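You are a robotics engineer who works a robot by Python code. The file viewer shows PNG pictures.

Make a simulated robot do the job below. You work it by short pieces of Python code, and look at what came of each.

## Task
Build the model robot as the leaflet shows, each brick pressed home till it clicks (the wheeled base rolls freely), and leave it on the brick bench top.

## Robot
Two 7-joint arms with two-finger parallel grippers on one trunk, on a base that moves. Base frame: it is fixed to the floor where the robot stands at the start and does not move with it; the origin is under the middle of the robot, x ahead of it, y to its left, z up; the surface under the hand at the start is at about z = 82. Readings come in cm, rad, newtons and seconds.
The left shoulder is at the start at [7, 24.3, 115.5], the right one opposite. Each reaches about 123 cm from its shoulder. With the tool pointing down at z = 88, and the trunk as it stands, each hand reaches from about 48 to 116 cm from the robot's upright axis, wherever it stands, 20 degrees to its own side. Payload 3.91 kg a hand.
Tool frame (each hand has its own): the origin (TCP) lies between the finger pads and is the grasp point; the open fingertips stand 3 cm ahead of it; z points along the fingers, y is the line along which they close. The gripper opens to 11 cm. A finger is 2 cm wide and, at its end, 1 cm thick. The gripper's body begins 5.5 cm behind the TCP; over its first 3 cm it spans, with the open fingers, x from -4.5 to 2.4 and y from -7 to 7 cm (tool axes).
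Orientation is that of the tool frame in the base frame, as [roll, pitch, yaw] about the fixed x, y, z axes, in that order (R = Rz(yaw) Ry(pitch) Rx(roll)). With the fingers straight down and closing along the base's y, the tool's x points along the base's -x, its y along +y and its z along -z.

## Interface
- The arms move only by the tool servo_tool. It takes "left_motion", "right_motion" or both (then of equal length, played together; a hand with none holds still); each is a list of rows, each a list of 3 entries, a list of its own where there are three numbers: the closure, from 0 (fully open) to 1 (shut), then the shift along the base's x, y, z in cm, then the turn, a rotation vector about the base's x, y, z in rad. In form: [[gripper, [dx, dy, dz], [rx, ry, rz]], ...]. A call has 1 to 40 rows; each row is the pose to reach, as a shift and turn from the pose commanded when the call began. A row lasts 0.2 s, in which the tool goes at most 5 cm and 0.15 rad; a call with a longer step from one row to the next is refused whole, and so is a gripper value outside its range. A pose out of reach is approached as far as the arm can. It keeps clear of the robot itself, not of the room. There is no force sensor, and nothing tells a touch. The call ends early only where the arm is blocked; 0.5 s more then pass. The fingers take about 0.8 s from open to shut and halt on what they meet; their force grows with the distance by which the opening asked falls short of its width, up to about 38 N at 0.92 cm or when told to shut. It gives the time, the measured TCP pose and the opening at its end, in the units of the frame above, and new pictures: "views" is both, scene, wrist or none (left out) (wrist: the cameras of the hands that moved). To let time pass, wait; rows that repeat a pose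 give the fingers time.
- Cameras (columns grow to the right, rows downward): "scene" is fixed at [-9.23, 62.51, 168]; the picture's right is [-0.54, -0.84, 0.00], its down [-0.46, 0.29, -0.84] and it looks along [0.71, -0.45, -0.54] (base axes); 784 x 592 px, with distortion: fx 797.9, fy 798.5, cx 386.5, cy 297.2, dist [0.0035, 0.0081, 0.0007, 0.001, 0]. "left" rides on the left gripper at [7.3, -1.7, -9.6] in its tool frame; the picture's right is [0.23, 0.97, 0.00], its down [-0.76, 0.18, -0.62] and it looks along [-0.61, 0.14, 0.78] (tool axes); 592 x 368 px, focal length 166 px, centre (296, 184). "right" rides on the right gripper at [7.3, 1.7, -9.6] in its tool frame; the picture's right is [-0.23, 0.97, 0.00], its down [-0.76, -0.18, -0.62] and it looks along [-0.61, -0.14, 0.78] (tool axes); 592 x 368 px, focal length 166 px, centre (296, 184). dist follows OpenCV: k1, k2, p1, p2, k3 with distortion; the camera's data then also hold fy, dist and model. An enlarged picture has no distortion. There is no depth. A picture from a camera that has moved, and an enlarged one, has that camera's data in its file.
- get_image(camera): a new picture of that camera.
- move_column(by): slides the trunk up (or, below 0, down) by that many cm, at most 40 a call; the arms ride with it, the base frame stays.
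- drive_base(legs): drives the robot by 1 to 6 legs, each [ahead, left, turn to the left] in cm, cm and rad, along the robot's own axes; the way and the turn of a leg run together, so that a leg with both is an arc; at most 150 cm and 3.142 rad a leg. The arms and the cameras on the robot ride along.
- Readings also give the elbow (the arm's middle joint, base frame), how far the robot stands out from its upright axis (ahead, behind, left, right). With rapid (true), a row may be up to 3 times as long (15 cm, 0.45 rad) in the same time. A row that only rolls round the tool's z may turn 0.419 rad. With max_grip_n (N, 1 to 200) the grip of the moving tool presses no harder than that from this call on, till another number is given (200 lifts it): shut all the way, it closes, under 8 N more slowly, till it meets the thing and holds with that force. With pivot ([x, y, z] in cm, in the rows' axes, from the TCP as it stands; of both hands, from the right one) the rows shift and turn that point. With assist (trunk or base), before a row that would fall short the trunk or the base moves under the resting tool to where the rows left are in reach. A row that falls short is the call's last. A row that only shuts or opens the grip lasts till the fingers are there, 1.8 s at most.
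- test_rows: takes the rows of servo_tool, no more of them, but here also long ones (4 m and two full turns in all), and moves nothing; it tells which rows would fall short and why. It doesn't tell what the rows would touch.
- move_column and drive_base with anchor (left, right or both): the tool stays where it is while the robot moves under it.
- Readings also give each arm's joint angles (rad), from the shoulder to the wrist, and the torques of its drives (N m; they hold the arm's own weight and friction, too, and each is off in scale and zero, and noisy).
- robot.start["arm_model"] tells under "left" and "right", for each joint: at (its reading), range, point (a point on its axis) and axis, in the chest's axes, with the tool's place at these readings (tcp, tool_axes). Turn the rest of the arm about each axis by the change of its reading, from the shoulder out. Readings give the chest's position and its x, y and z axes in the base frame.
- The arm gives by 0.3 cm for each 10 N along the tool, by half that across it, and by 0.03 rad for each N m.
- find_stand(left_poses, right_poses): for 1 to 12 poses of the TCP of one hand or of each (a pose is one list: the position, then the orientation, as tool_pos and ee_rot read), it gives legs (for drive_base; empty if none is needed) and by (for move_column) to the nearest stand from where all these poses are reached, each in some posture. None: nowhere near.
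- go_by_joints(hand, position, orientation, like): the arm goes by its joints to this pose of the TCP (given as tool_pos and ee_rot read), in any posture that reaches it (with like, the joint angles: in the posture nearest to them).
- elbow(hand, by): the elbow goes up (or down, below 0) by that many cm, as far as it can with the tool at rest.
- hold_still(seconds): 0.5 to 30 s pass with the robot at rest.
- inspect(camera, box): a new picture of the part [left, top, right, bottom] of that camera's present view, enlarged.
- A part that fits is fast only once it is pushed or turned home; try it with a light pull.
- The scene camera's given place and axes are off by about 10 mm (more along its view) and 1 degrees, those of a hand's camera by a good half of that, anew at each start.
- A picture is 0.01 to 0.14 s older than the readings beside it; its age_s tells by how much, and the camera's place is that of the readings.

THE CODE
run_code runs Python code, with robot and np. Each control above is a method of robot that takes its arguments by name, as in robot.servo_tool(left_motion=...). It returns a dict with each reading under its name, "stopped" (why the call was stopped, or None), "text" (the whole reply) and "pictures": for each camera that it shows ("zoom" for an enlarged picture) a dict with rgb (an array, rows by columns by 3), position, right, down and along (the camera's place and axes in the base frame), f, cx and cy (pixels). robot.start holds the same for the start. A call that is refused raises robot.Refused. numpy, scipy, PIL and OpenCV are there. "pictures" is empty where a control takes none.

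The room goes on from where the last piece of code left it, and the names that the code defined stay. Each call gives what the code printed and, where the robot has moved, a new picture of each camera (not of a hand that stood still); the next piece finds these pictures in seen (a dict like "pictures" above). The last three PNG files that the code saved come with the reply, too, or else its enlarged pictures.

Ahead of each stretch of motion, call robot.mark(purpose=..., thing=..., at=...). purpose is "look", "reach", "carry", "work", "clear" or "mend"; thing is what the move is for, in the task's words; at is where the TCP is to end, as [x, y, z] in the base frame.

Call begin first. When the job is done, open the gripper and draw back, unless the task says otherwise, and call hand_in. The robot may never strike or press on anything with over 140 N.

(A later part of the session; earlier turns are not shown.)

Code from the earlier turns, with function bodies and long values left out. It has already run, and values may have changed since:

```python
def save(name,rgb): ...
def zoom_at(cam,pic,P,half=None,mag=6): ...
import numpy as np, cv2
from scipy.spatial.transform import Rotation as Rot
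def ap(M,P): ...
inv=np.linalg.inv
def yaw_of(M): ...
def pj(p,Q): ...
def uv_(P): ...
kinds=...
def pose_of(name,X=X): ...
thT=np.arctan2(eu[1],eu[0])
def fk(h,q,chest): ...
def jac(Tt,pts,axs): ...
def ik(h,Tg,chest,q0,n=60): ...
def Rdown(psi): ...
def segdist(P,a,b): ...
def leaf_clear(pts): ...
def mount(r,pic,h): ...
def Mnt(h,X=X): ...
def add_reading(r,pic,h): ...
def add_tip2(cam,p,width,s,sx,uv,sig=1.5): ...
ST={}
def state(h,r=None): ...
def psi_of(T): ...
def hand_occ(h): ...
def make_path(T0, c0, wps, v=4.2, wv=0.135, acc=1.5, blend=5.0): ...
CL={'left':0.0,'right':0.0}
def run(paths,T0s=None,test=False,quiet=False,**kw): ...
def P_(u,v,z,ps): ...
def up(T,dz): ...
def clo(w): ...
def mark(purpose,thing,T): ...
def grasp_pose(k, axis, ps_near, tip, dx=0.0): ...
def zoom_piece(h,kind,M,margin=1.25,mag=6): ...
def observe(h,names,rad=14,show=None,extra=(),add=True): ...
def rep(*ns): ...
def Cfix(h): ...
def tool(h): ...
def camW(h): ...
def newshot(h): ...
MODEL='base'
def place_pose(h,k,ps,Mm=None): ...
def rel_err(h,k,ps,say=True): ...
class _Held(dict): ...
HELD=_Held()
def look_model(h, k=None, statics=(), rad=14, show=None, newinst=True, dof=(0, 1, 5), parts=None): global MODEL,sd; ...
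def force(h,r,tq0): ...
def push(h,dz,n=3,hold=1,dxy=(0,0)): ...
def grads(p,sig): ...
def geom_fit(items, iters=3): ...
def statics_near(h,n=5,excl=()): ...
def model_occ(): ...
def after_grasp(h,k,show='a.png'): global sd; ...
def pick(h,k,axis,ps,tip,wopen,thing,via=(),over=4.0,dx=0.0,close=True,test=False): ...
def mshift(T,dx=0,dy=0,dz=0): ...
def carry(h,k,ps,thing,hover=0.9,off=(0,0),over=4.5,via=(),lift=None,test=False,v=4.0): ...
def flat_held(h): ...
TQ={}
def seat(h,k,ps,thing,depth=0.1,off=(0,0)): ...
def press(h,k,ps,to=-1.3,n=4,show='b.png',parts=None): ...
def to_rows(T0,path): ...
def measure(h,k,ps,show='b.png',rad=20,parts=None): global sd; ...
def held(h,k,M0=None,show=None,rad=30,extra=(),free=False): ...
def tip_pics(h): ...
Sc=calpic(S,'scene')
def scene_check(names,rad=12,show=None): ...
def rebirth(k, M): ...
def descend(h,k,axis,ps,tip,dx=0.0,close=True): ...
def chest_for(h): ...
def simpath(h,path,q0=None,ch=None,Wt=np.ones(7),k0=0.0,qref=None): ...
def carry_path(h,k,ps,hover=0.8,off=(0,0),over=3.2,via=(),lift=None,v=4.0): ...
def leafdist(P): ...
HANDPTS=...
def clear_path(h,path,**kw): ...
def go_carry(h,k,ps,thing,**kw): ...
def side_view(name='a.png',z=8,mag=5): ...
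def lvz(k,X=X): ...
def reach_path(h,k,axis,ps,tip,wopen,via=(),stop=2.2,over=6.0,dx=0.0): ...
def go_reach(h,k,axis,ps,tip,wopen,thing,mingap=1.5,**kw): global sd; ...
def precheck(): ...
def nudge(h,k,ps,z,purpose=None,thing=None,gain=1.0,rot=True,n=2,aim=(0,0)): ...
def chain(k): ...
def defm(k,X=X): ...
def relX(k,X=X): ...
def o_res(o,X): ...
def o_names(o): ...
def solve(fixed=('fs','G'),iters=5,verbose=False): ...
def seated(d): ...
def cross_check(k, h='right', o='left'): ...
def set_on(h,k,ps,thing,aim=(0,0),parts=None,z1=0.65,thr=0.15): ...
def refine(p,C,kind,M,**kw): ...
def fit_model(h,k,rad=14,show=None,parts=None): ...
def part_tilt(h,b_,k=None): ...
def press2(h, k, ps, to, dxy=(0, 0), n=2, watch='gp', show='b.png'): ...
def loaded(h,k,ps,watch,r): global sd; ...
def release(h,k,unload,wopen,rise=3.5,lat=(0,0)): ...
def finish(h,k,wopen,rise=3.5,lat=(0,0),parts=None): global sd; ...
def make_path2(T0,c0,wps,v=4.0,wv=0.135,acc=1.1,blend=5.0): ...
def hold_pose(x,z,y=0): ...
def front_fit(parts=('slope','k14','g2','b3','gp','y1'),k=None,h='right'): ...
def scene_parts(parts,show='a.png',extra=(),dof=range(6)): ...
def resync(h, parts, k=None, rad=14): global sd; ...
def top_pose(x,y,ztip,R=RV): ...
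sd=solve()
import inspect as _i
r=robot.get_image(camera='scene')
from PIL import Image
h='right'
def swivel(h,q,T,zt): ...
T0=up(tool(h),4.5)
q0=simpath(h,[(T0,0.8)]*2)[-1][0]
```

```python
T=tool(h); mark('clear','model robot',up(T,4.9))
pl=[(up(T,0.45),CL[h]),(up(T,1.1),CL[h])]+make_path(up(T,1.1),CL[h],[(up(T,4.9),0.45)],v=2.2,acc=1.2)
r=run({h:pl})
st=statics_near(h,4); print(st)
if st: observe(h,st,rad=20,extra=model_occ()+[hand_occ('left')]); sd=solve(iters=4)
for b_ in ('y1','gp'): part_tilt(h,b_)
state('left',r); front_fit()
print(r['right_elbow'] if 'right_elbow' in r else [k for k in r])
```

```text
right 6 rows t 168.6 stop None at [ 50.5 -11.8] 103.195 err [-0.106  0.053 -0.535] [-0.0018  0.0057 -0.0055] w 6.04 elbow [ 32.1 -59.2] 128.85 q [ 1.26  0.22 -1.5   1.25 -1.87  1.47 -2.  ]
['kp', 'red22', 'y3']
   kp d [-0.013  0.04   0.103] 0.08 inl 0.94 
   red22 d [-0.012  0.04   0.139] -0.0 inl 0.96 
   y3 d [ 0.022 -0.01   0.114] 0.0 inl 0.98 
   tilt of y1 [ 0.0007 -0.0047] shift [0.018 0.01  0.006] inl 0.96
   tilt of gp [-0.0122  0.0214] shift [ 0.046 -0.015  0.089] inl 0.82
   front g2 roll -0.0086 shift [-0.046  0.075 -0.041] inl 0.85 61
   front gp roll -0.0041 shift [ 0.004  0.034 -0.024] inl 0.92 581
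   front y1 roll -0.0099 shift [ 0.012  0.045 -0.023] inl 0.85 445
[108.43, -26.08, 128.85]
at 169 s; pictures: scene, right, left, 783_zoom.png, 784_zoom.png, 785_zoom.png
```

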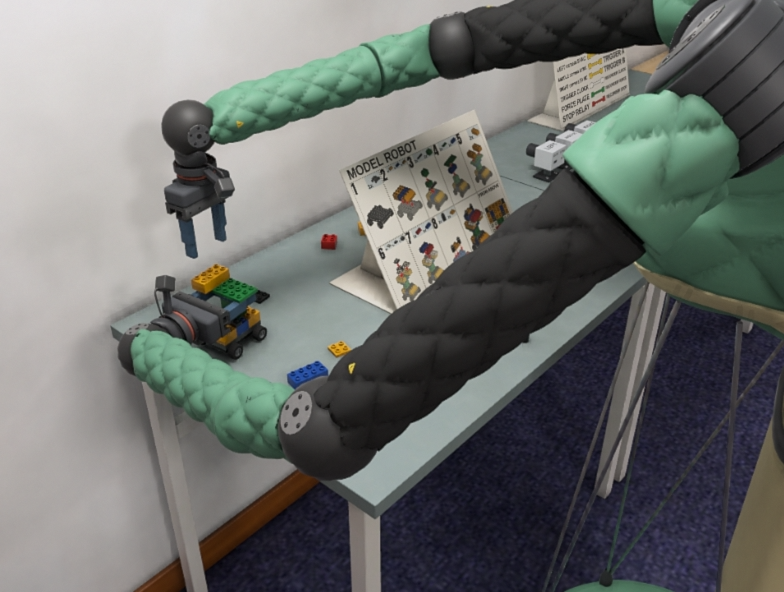

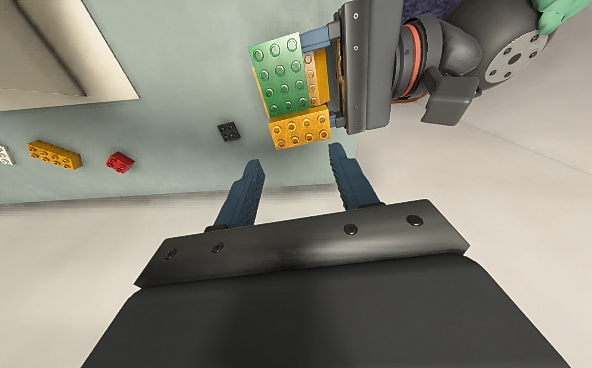

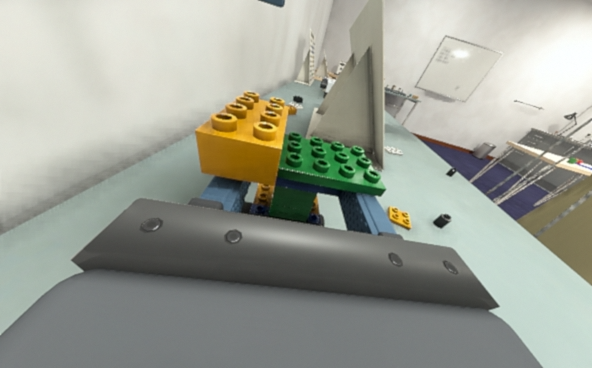

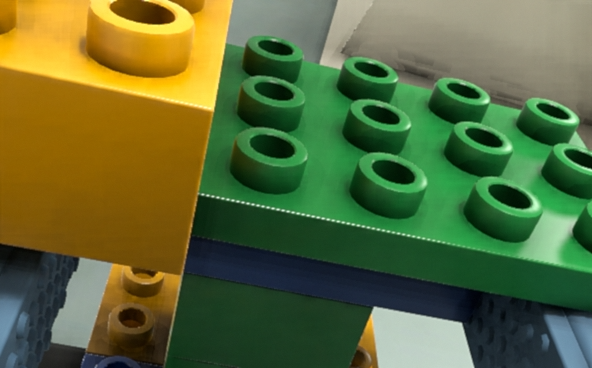

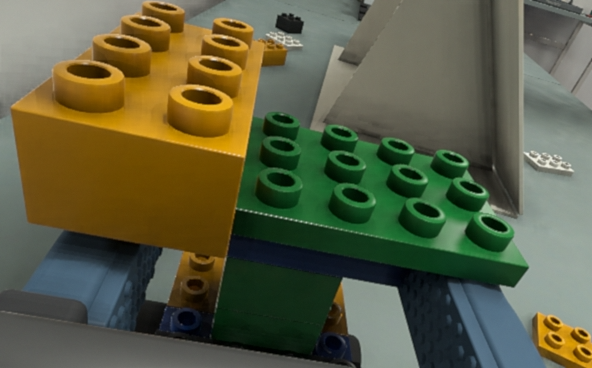

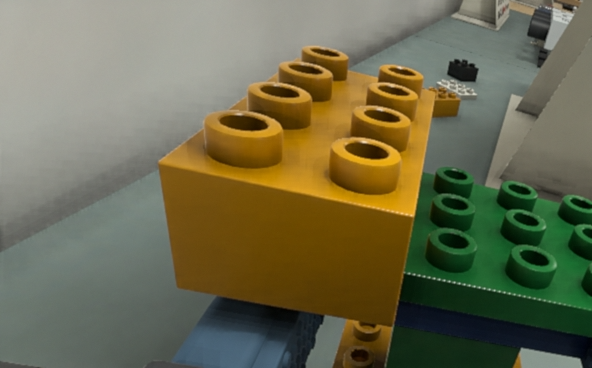

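```python
k='y3'; axis=0; ps=-36; tip=0.55
Tg=grasp_pose(k,axis,ps,tip); mark('reach','yellow 2x4 brick (second arm)',Tg)
r=robot.elbow(hand='right',by=16.5); print(r['stopped'],r['right_elbow'],np.round(r['right_joint angles'],2),r['text'][:300])
state('right',r); print(uv_(tool(h)[:3,3]),tool(h)[2,3])
uu,vv=uv_(Tg[:3,3]); c=clo(8.4)
via=[(P_(57.5,-34,102.5,-20),c,10),(P_(uu+1.5,vv+5,97,-36),c,6)]
pr,Tg=reach_path(h,k,axis,ps,tip,8.4,via=via); res=clear_path(h,pr); print(res[:,:3].round(1).T)
t=run({h:pr},test=True); print(t['text'][:300])
```

```text
None [109.02, -20.53, 145.92] [ 1.62  0.14 -2.12  1.25 -1.35  1.07 -1.99] clock: 170.4
left_tool_pos: [108.54, 23.4, 91.81]
left_ee_rot: [-1.774, -1.568, -2.494]
left_grip_width: 6.33
left_joint angles: [0.679, 0.443, -0.908, 1.033, 2.457, -1.271, 1.292]
left_joint torques: [20.87, 17.36, 3.58, -0.46, -4.14, 0.75, -0.02]
left_elbow: [52.78, 30.92, 107.75]
right_tool_pos: 
[ 50.5 -11.8] 103.03708368199983
forearm gap 5.0 row 17 end 5.0 | hand gap 2.6 | wall gap 4.8 | elbow z [145. 147. 141.] q end [ 1.56  0.75 -2.34  1.44 -1.46  0.8  -1.61]
[[20.3 19.8 18.9 17.8 16.7 15.7 14.9 14.2 13.7 13.2 12.6 12.  11.   9.3  7.3  6.   5.2  5. ]
 [19.4 18.2 16.2 13.6 11.1  9.4  6.7  4.3  3.2  3.2  3.3  3.7  3.6  2.6  3.2  4.2  5.   5.2]
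 [12.9 12.5 11.7 10.6  9.5  8.4  7.2  6.1  5.4  5.   4.9  4.8  4.8  5.3  5.9  6.2  6.2  6.2]]
18 rows: every row is in reach
every row is in reach
at 171 s; pictures: scene
```

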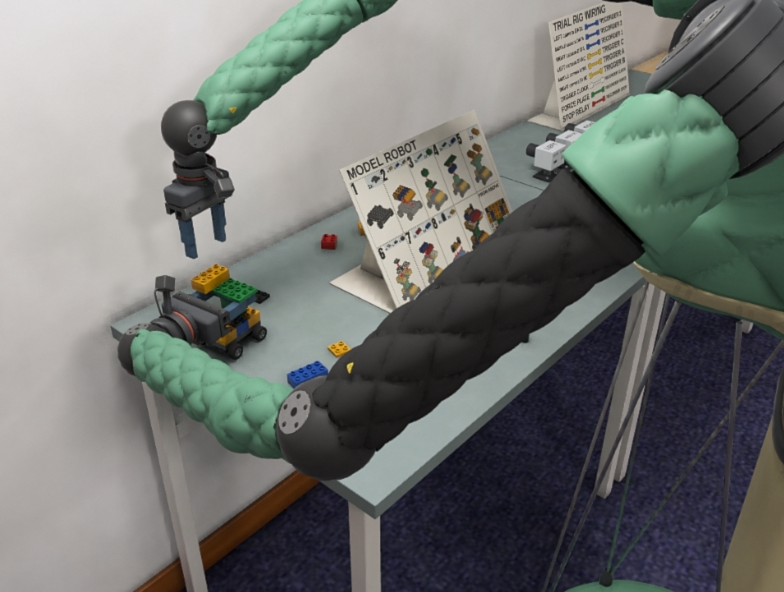

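```python
ok=go_reach(h,k,axis,ps,tip,8.4,'yellow 2x4 brick (second arm)',via=via)
```

```text
forearm gap 5.0 row 17 end 5.0 | hand gap 2.6 | wall gap 4.8 | elbow z [145. 147. 141.] q end [ 1.56  0.75 -2.34  1.44 -1.46  0.8  -1.61]
18 rows: every row is in reach
right 18 rows t 175.4 stop None at [ 55.7 -60.3] 87.71 err [ 0.074  0.007 -0.004] [0.0032 0.001  0.001 ] w 8.34 elbow [ 28.1 -89.4] 138.2 q [ 1.45  0.8  -2.15  1.44 -1.58  0.89 -1.6 ]
   y3 d [-0.013 -0.082 -0.003] 0.06 inl 0.95 
   red22 d [-0.033 -0.078  0.001] 0.17 inl 0.9 
piece seen at its place: True psi -35.6
at 175 s; pictures: scene, right, left, b.png
```

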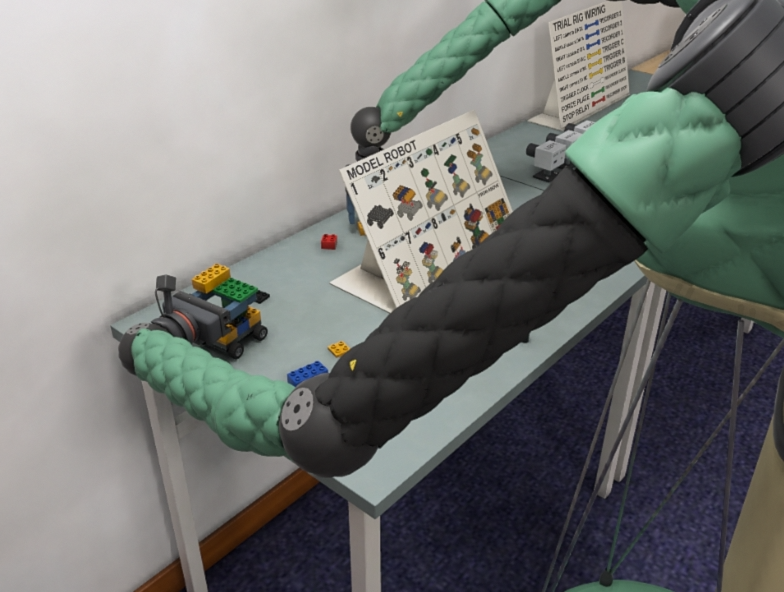

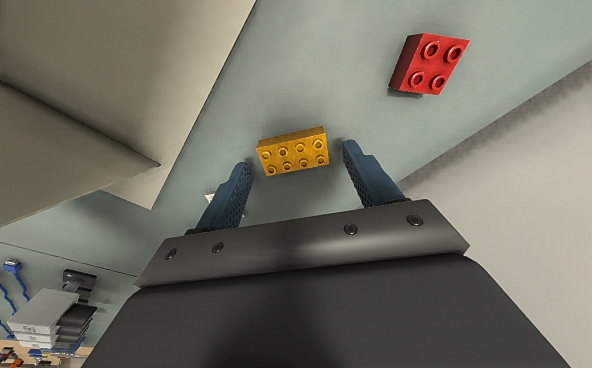

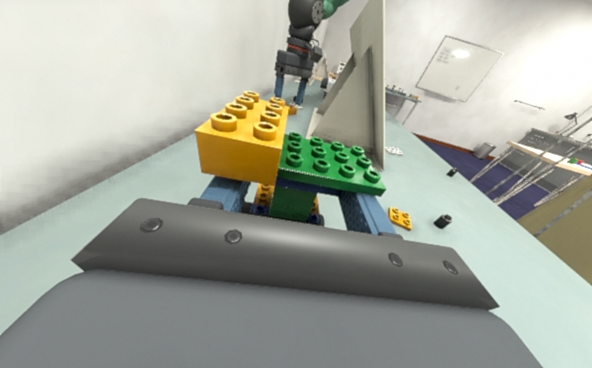

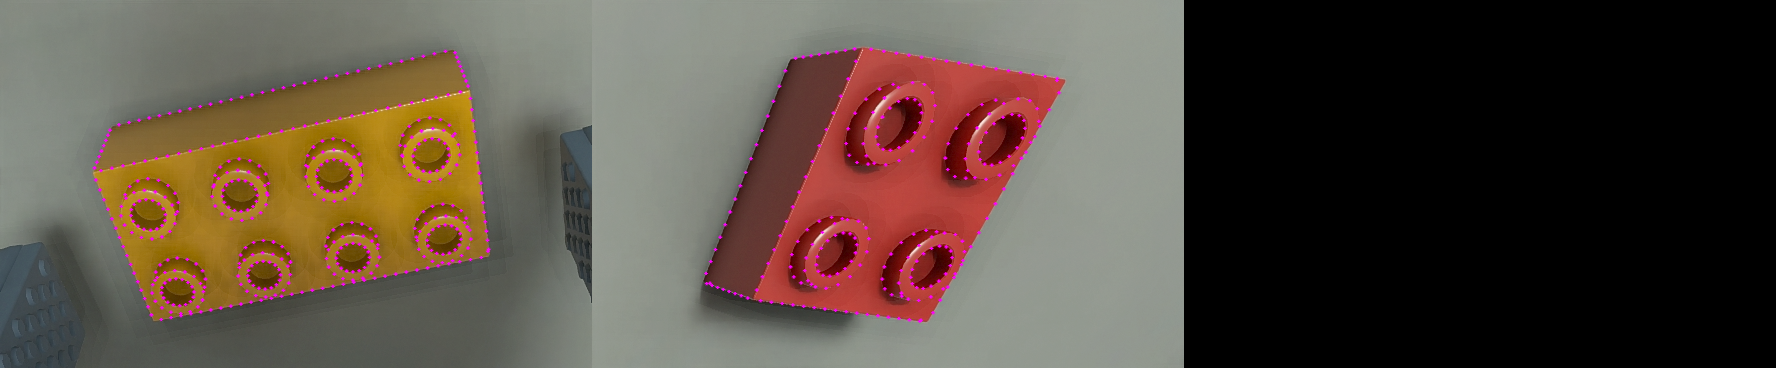

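```python
res=clear_path(h,[(grasp_pose(k,axis,ps,tip),c)]*2)
assert res[:,0].min()>2
r=descend(h,k,axis,ps,tip); M=after_grasp(h,k)
z=robot.inspect(camera='left',box=[250,0,430,112]); save('b.png',z['pictures']['zoom']['rgb'])
```

```text
forearm gap 3.1 row 0 end 3.1 | hand gap 6.3 | wall gap 6.2 | elbow z [136. 136. 136.] q end [ 1.42  0.78 -2.15  1.41 -1.57  0.88 -1.6 ]
right 5 rows t 177.6 stop None at [ 55.6 -60.3] 85.542 err [0.032 0.01  0.029] [-0.0018 -0.0004 -0.    ] w 6.26 elbow [ 28.3 -88.1] 137.5 q [ 1.43  0.78 -2.17  1.41 -1.58  0.86 -1.6 ]
   red22 d [ 0.029 -0.002 -0.032] 0.06 inl 0.93 
  held y3 in tool [ 0.019 -0.005  3.605] yaw 89.98 free dz 0.009 tilt [-0.0005  0.0044] inl 0.93 med 0.24 | world z 0.0 tilt [0. 0.]
at 178 s; pictures: scene, right, a.png, b.png
```

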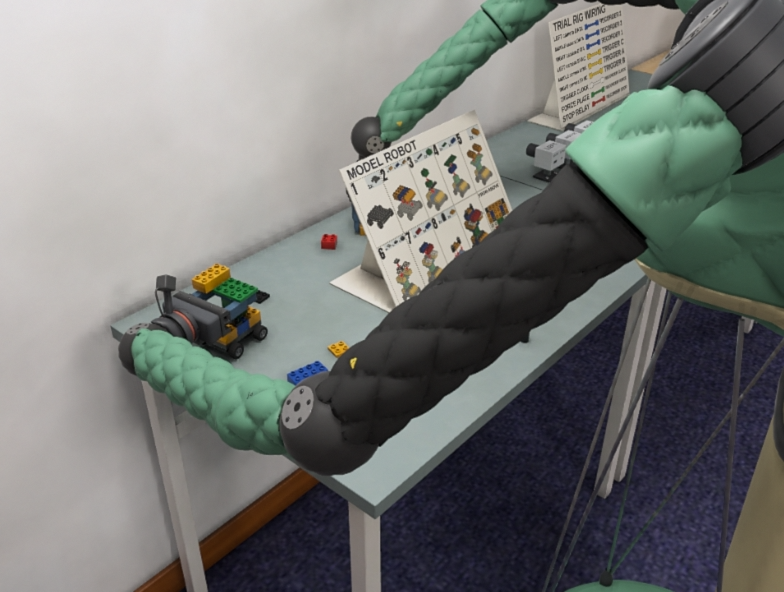

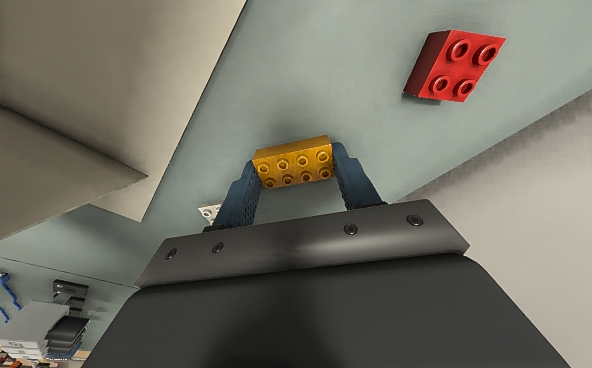

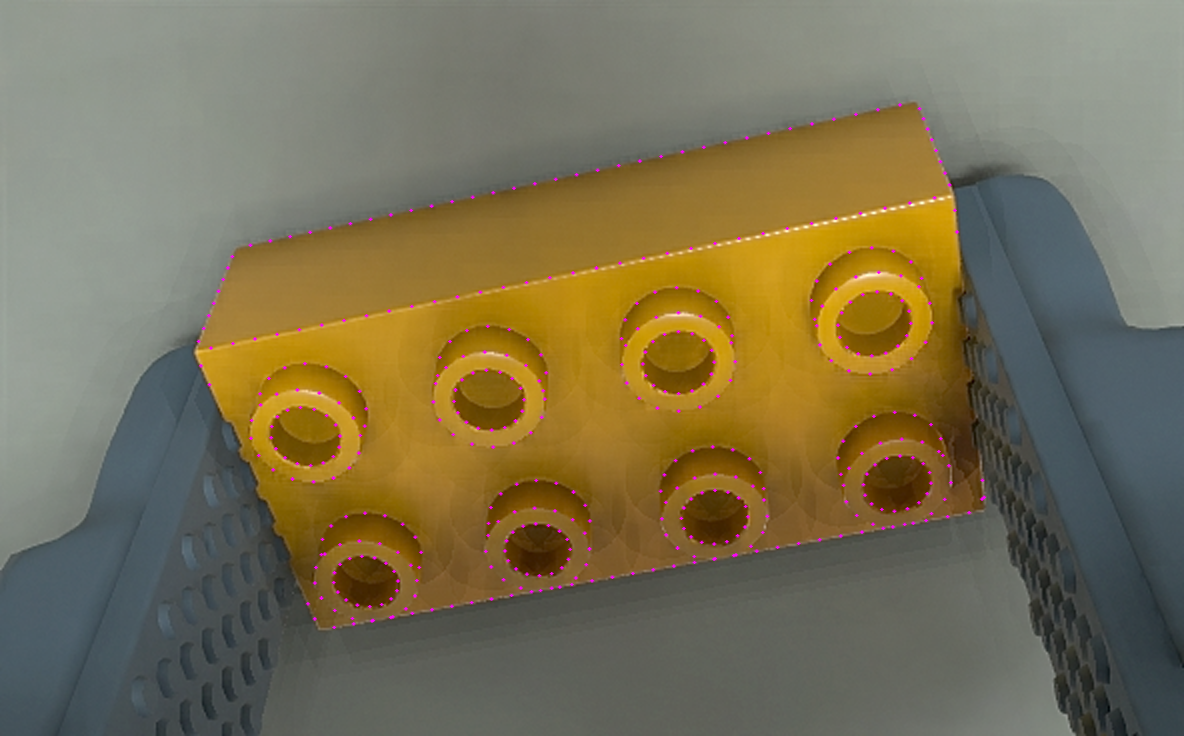

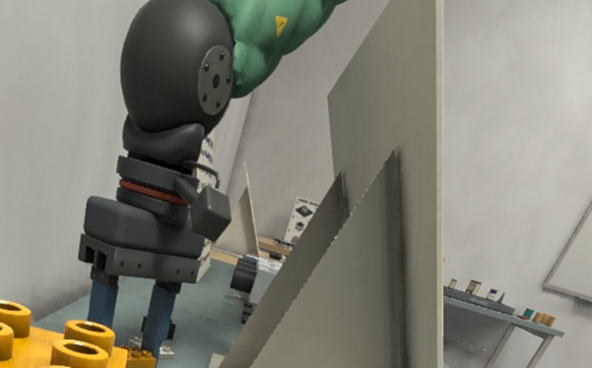

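```python
ps=10
via=[(P_(57.5,-50,101,-30),1,7),(P_(56,-29,103,-10),1,9)]
pc,Tp=carry_path(h,k,ps,via=via,lift=8,over=4.0,hover=0.8); res=clear_path(h,pc)
Mm=pose_of(MODEL)
for T,_ in pc: print(ap(inv(Mm)@T@HELD[h],np.zeros((1,3)))[0].round(1),end=' ')
print(res[:,1].round(1))
```

```text
forearm gap 3.4 row 0 end 15.3 | hand gap 2.3 | wall gap 5.0 | elbow z [137. 144. 140.] q end [ 1.51  0.17 -2.04  1.37 -1.53  1.09 -1.83]
[-49.4  -1.6   0.5] [-49.4  -1.6   1.8] [-49.3  -1.7   4.1] [-48.6  -1.9   7.1] [-46.4  -2.7  10.1] [-43.5  -3.7  12.4] [-40.3  -4.5  14.2] [-36.7  -5.2  15.4] [-33.   -5.6  16. ] [-29.2  -5.9  16.4] [-25.4  -6.2  16.8] [-21.6  -6.   17. ] [-17.9  -5.3  17. ] [-14.3  -4.2  16.9] [-10.8  -2.6  16.6] [-7.5 -0.8 16.3] [-4.1  1.  16. ] [-1.4  2.5 15.6] [-0.   3.2 14.2] [ 0.   3.2 12.8] [ 0.   3.2 12.3] [ 6.1  5.4  4.2  2.8  2.3  3.4  3.   3.2  3.2  3.2  3.4  5.2  7.6  8.9 10.3 12.4 15.1 17.4 18.6 18.7 18.7]
at 178 s; pictures: none, as the robot has not moved
```

```python
r=go_carry(h,k,ps,'yellow 2x4 brick (second arm)',via=via,lift=8,over=4.0,hover=0.8)
Tp,d,w=measure(h,k,ps,parts=['gp','y1'])
state('left',r); front_fit(('g2','gp','y1'),k)
cross_check(k)
```

```text
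forearm gap 3.4 row 0 end 15.3 | hand gap 2.3 | wall gap 5.0 | elbow z [137. 144. 140.] q end [ 1.51  0.17 -2.04  1.37 -1.53  1.09 -1.83]
21 rows: every row is in reach
right 21 rows t 182.9 stop None at [ 43.2 -12.5] 97.871 err [ 0.018 -0.291 -0.036] [-0.003  -0.0034  0.0009] w 6.26 elbow [ 34.1 -56.2] 141.31 q [ 1.53  0.18 -2.06  1.4  -1.54  1.08 -1.81]
  held y3 in tool [ 0.019 -0.005  3.605] yaw 89.99 free dz 0.019 tilt [-0.0021 -0.0012] inl 0.92 med 0.27 | world z 12.303 tilt [-0.0034  0.003 ]
   red22 d [-0.039 -0.179 -0.016] -0.12 inl 0.95 
   part gp d [ 0.102 -0.004 -0.052] -0.06 inl 0.88 N 200 
   part y1 d [ 0.101 -0.007 -0.039] 0.01 inl 0.96 N 256 
   model moved [0.13  0.012] -0.07 now [ 46.4 -11.6]
  >> off target (model frame) xyz [-0.314  0.007  0.799] rot [-0.0024  0.0033  0.0027]
   front g2 roll -0.0062 shift [-0.065  0.043 -0.067] inl 0.95 42
   front gp roll -0.0022 shift [ 0.018 -0.002 -0.023] inl 0.84 338
   front y1 roll -0.0099 shift [-0.013  0.021 -0.051] inl 0.87 445
  cross check: held piece differs by [-0.009 -0.032] from ['y2', 'b2', 'gp', 'y3']
at 183 s; pictures: scene, right, left, b.png
```

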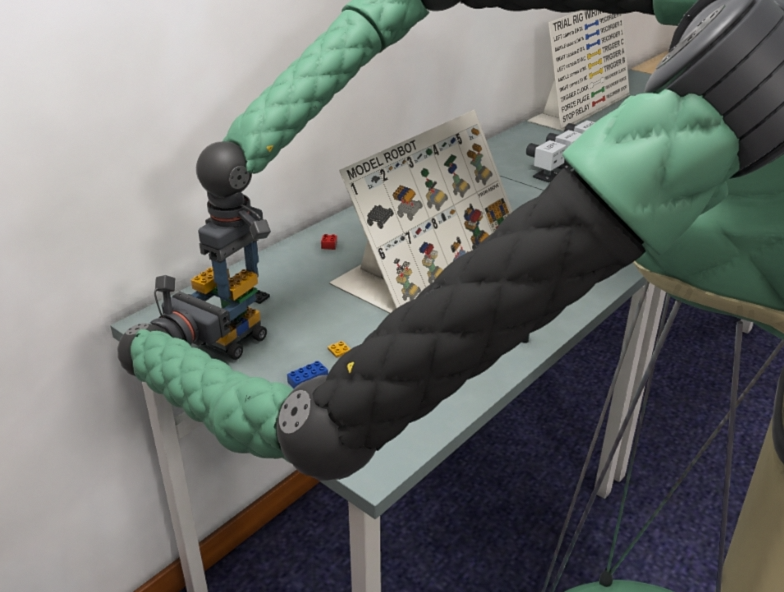

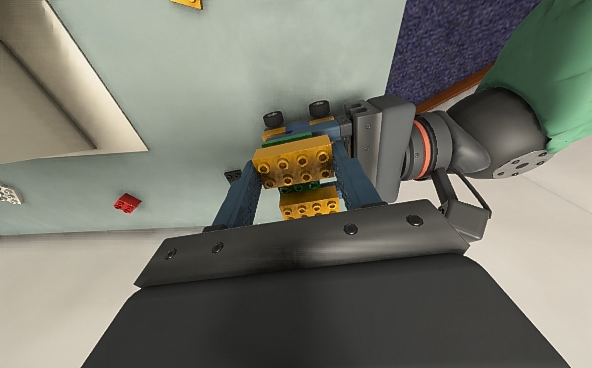

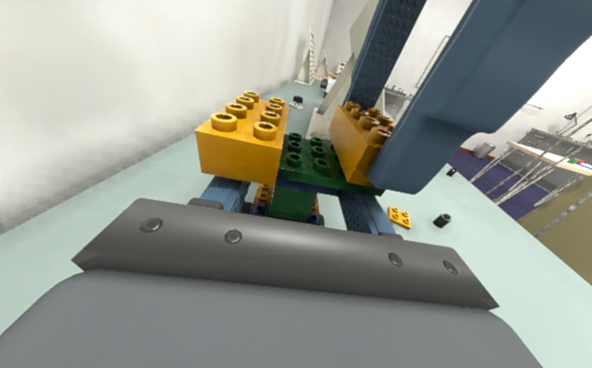

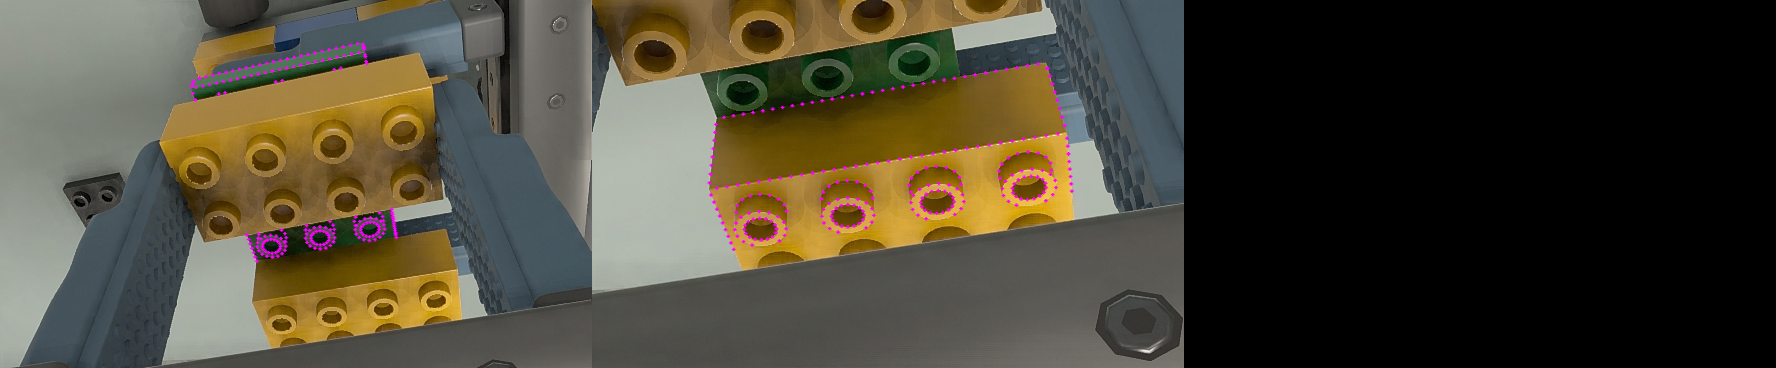

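```python
PT=['gp','y1']
d=set_on(h,k,ps,'yellow 2x4 brick (second arm)',aim=(0,0.01),parts=PT)
state('left',ST[h]['r']); front_fit(('g2','gp','y1'),k); cross_check(k)
```

```text
right 3 rows t 183.7 stop None at [ 43.2 -12.1] 97.741 err [ 0.053 -0.101 -0.014] [0.0004 0.0006 0.0035] w 6.26 elbow [ 34.2 -56. ] 141.24 q [ 1.52  0.17 -2.06  1.39 -1.54  1.08 -1.82]
  held y3 in tool [ 0.017 -0.005  3.607] yaw 89.99 free dz 0.019 tilt [-0.0017 -0.0012] inl 0.92 med 0.28 | world z 12.173 tilt [-0.0029  0.0016]
   red22 d [ 0.113 -0.153 -0.049] -0.02 inl 0.94 
   part gp d [-0.108  0.01  -0.009] -0.0 inl 0.88 N 205 
   part y1 d [-0.11   0.013 -0.006] -0.03 inl 0.96 N 225 
   model moved [-0.094  0.001] -0.03 now [ 46.4 -11.7]
  >> off target (model frame) xyz [0.057 0.021 0.629] rot [-0.0023  0.0024  0.0041]
right 4 rows t 184.8 stop None at [ 43.3 -12.1] 97.399 err [0.075 0.023 0.167] [-0.0031 -0.0004  0.0002] w 6.26 elbow [ 34.1 -55.7] 140.79 q [ 1.52  0.17 -2.06  1.38 -1.54  1.08 -1.82]
  held y3 in tool [ 0.015 -0.006  3.608] yaw 89.99 free dz 0.018 tilt [-0.0018 -0.0009] inl 0.93 med 0.27 | world z 11.832 tilt [-0.0035  0.0043]
   red22 d [ 0.202 -0.059 -0.022] 0.08 inl 0.96 
   part gp d [ 0.035  0.013 -0.073] 0.04 inl 0.97 N 208 
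   part y1 d [ 0.046  0.022 -0.063] 0.17 inl 0.96 N 156 
   model moved [0.073 0.037] 0.09 now [ 46.4 -11.6]
  >> off target (model frame) xyz [-0.003  0.006  0.324] rot [-0.0014  0.0042  0.0021]
force [-0.5 -0.6  5.2]
   front g2 roll -0.0043 shift [ 0.011  0.009 -0.071] inl 0.88 49
   front gp roll -0.0007 shift [ 0.042 -0.024 -0.052] inl 0.81 291
   front y1 roll -0.0081 shift [ 0.063 -0.013 -0.047] inl 0.86 445
  cross check: held piece differs by [ 0.007 -0.037] from ['b2', 'gp', 'y3']
at 185 s; pictures: scene, right, left, b.png
```

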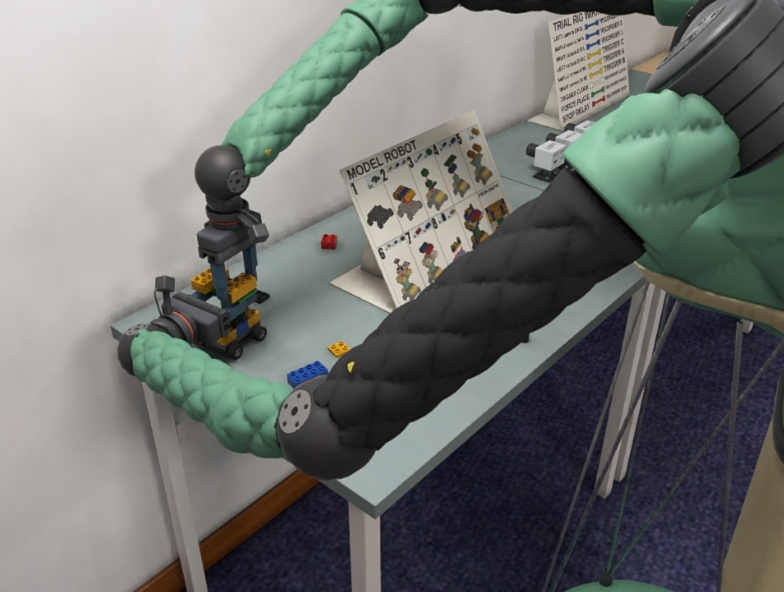

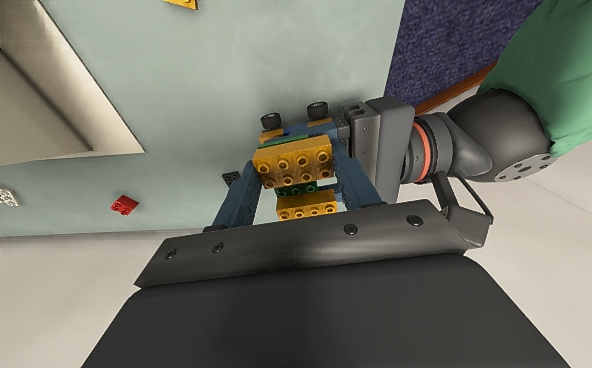

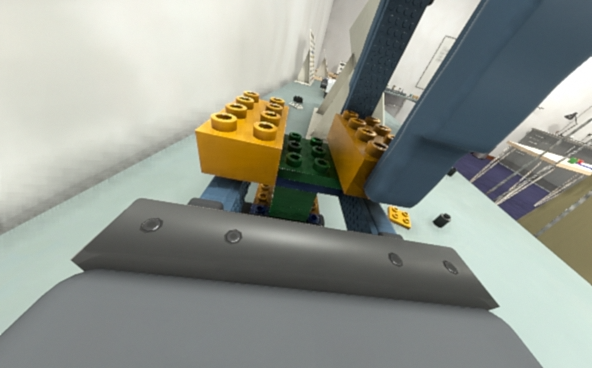

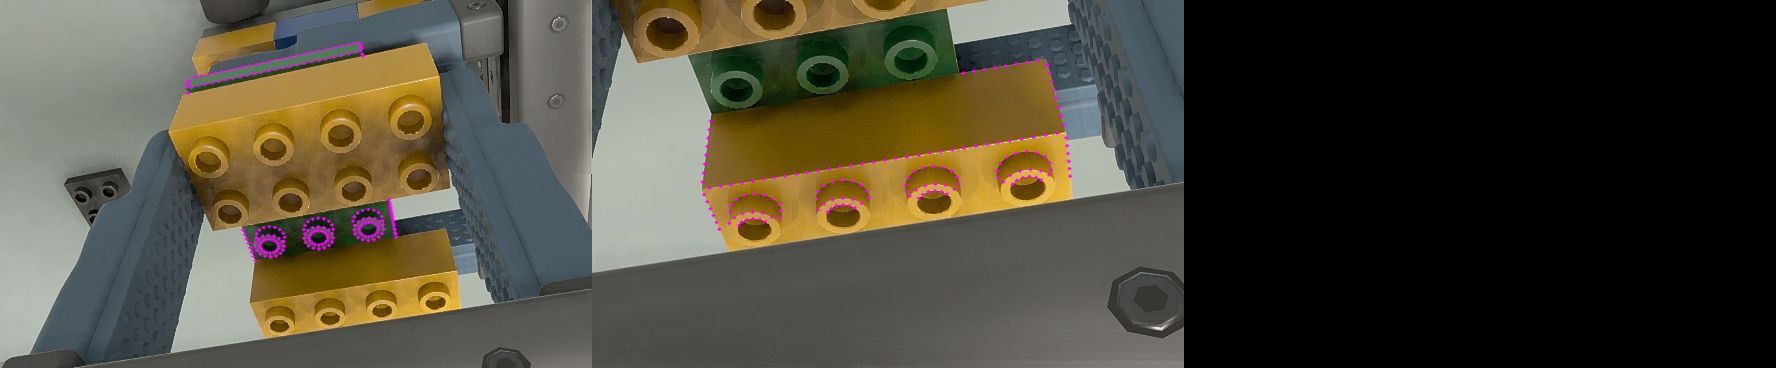

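```python
v=pose_of(MODEL)[:3,:3]@np.array([0,-0.06,0]); r=push(h,ST[h]['cmd_z']+0.85,n=4,hold=0,dxy=v[:2]); ST[h]['cmd_z']=-0.85
Tp,d,w=measure(h,k,ps,parts=PT); ST[h]['gap']=d[2]; print('force',force(h,r,TQ[h]))
state('left',r); front_fit(('g2','gp','y1'),k)
z=zoom_piece('left',kinds[k],tool(h)@HELD[h]); save('a.png',cv2.resize((255*(z['rgb']/255.)**.7).astype(np.uint8),None,fx=2,fy=2,interpolation=cv2.INTER_CUBIC))
```

```text
right 4 rows t 186.1 stop None at [ 43.2 -12.1] 97.13 err [-0.057 -0.041  0.707] [-0.0021 -0.001  -0.0001] w 6.26 elbow [ 34.5 -55.4] 140.34 q [ 1.51  0.16 -2.06  1.37 -1.54  1.08 -1.82]
  held y3 in tool [ 0.015 -0.006  3.606] yaw 89.97 free dz 0.019 tilt [-0.001   0.0004] inl 0.93 med 0.26 | world z 11.565 tilt [-0.0041  0.0053]
   red22 d [ 0.078 -0.118  0.005] -0.03 inl 0.97 
   part gp d [0.032 0.014 0.029] 0.22 inl 0.9 N 221 
   part y1 d [0.048 0.024 0.035] 0.25 inl 0.97 N 121 
   model moved [0.026 0.016] 0.25 now [ 46.4 -11.6]
  >> off target (model frame) xyz [ 0.001 -0.015 -0.03 ] rot [-0.0015  0.0067 -0.0021]
force [-3.4 -3.  19.3]
   front g2 roll -0.0075 shift [-0.01   0.05  -0.006] inl 0.87 60
   front gp roll 0.001 shift [ 0.093 -0.     0.032] inl 0.77 279
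   front y1 roll -0.0069 shift [0.043 0.033 0.   ] inl 0.72 422
at 186 s; pictures: scene, right, left, b.png, a.png
```

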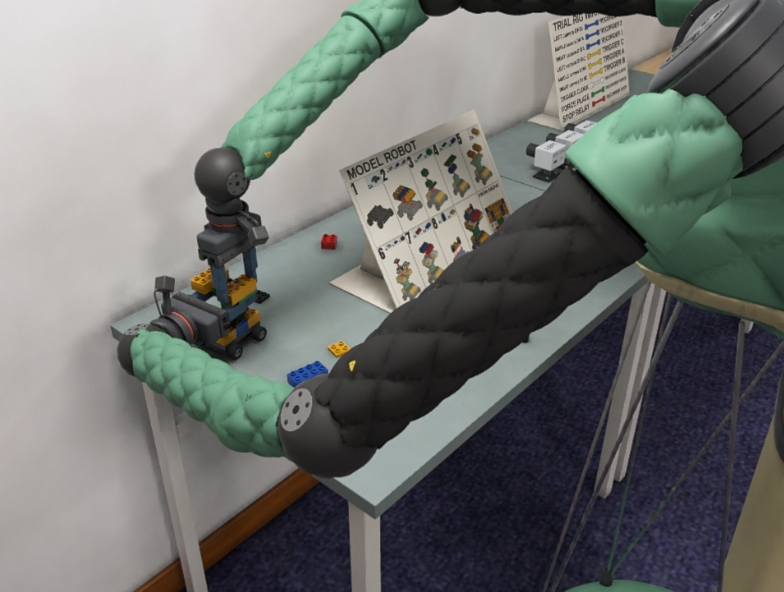

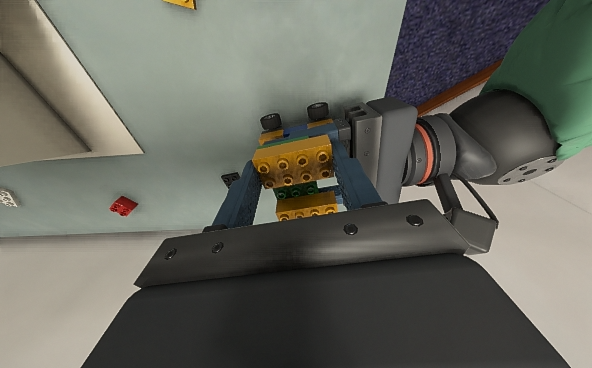

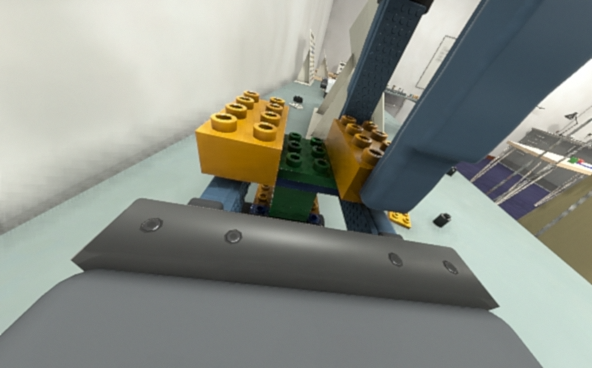

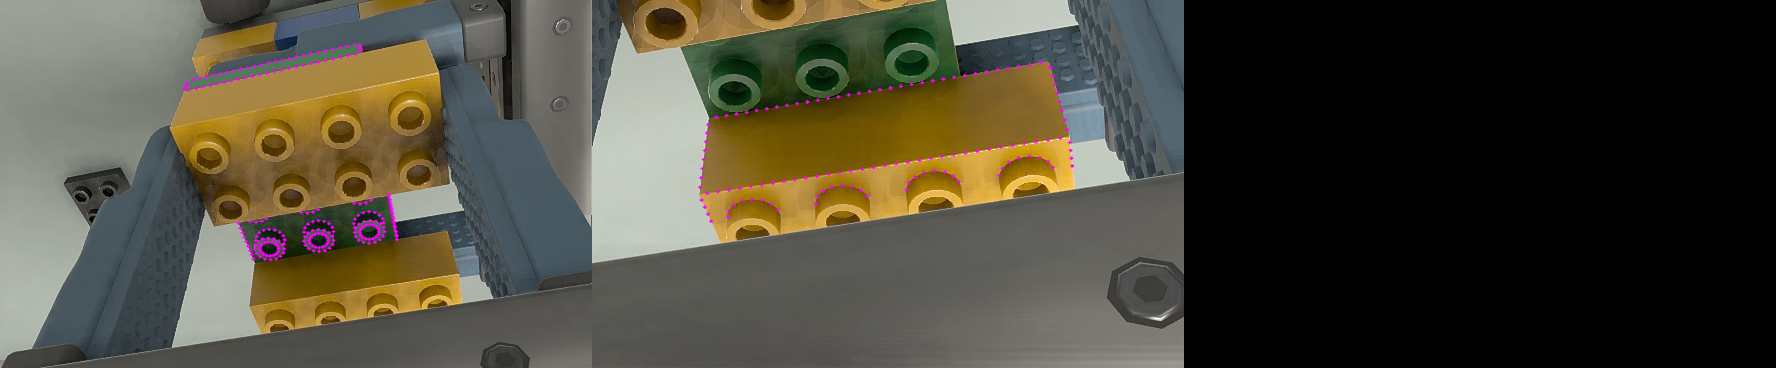

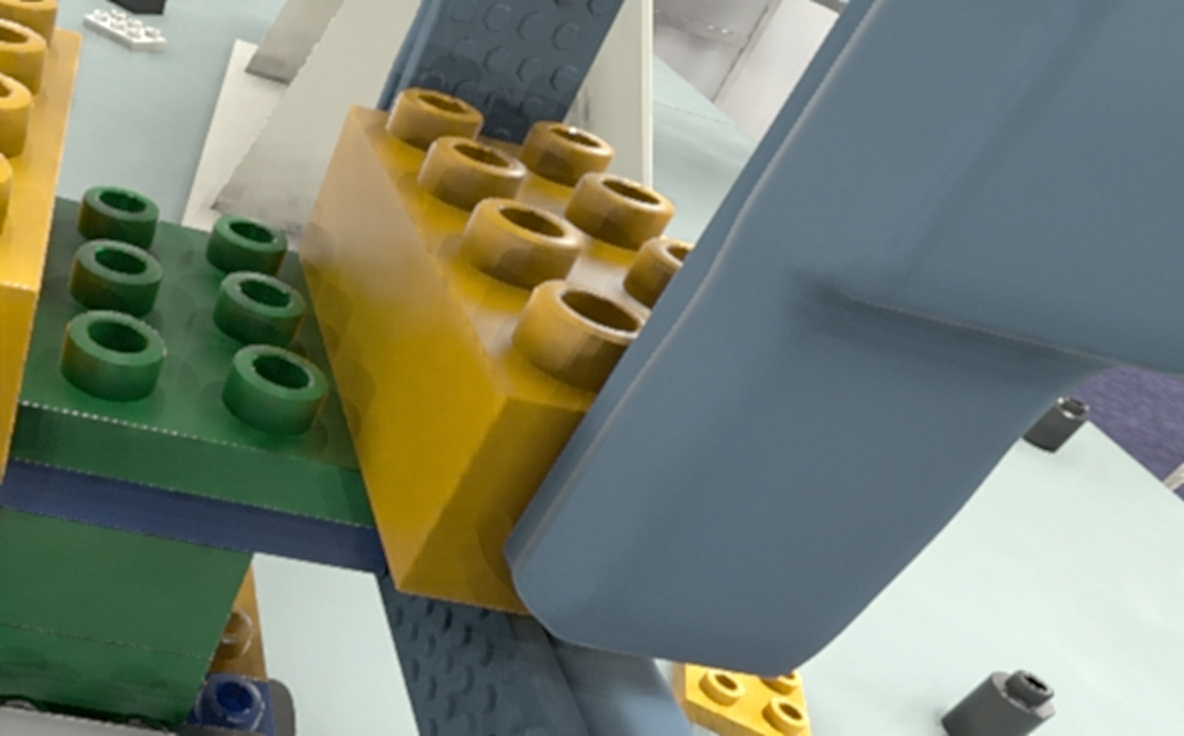

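```python
def zoom_pt(cam,P,half,gamma=.7,fx=1.5):
    C=camW(cam); pic=ST[cam]['pic']; u=pj(pic,ap(inv(C),np.array(P)[None]))[0]
    hw,hh=half,half*368/592
    l=int(np.clip(u[0]-hw,0,592-2*hw)); t=int(np.clip(u[1]-hh,0,368-2*hh))
    z=robot.inspect(camera=cam,box=[l,t,int(l+2*hw),int(t+2*hh)])['pictures']['zoom']
    return cv2.resize((255*(z['rgb']/255.)**gamma).astype(np.uint8),None,fx=fx,fy=fx,interpolation=cv2.INTER_CUBIC)
mp=lambda x,y,z: ap(pose_of(MODEL),np.array([[x,y,z]],float))[0]
a=zoom_pt('right',mp(-0.8,4.8,11.5),50,fx=2.5); save('a.png',a)
p=zoom_at('scene',Sc,mp(0,0,9)); save('b.png',cv2.resize((255*(p['rgb']/255.)**.7).astype(np.uint8),None,fx=1.6,fy=1.6,interpolation=cv2.INTER_CUBIC))
```

```text
at 186 s; pictures: a.png, b.png
```

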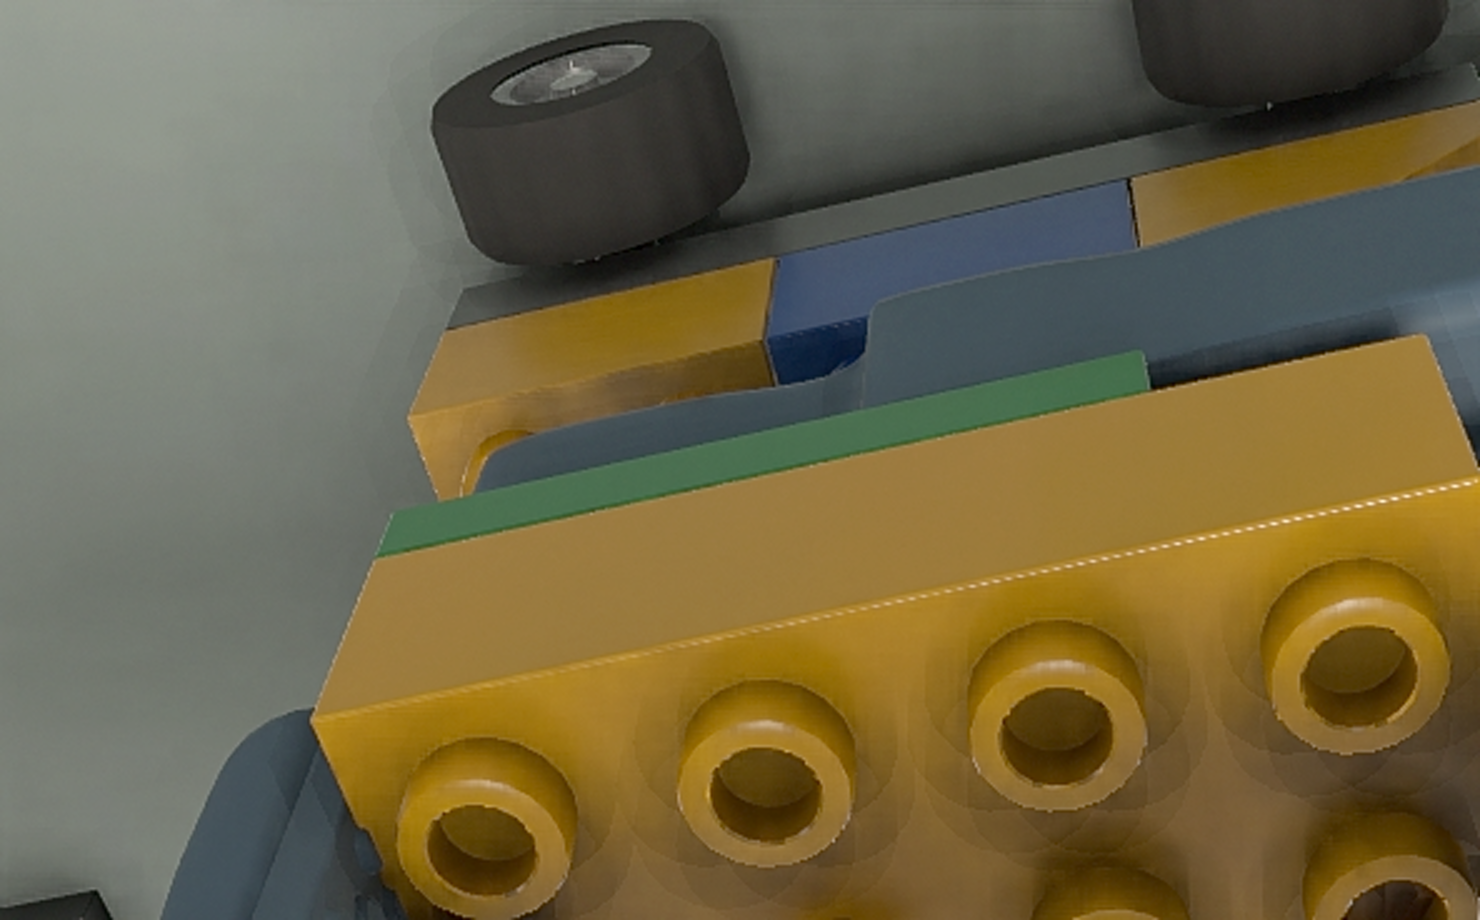

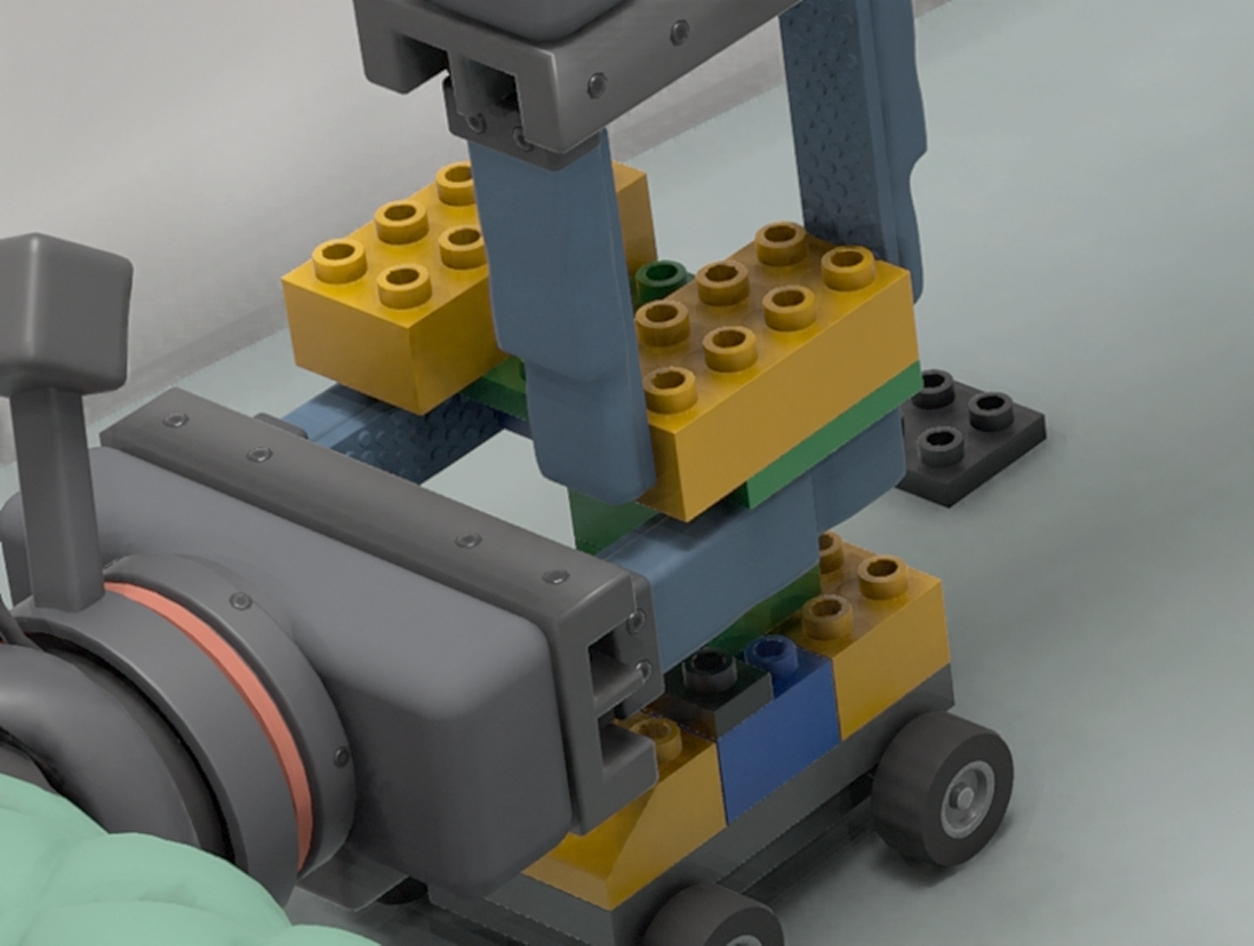

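```python
r=finish(h,k,7.3,rise=4.0,lat=(0,-0.06),parts=['gp','y1','y3'])
for b_ in ('y1','y3'): part_tilt(h,b_)
state('left',r); front_fit(('g2','gp','y1','y3'))
```

```text
right 9 rows t 188.5 stop None at [ 43.3 -12. ] 101.048 err [ 0.133  0.04  -0.842] [ 0.0061 -0.0012 -0.0001] w 7.32 elbow [ 34.6 -56.7] 143.08 q [ 1.56  0.19 -2.03  1.42 -1.53  1.11 -1.8 ]
   red22 d [ 0.077 -0.006 -0.04 ] 0.06 inl 0.95 
   part gp d [-0.048 -0.009  0.013] -0.19 inl 0.95 N 257 
   part y1 d [-0.051  0.     0.03 ] -0.13 inl 0.97 N 470 
   part y3 d [-0.02   0.004  0.038] -0.03 inl 0.95 N 476 
   model moved [-0.08  -0.013] -0.18 now [ 46.4 -11.7]
   tilt of y1 [ 0.004  -0.0036] shift [-0.009  0.005 -0.003] inl 0.96
   tilt of y3 [0.0022 0.0011] shift [-0.002  0.001  0.007] inl 0.96
   front g2 roll -0.0046 shift [-0.087  0.015 -0.024] inl 0.97 59
   front gp roll 0.0012 shift [ 0.021 -0.028  0.025] inl 0.84 282
   front y1 roll -0.0065 shift [-0.015 -0.003  0.003] inl 0.84 429
   front y3 roll 0.0035 shift [ 0.013 -0.063  0.006] inl 0.76 455
at 189 s; pictures: scene, right, left, b.png
```

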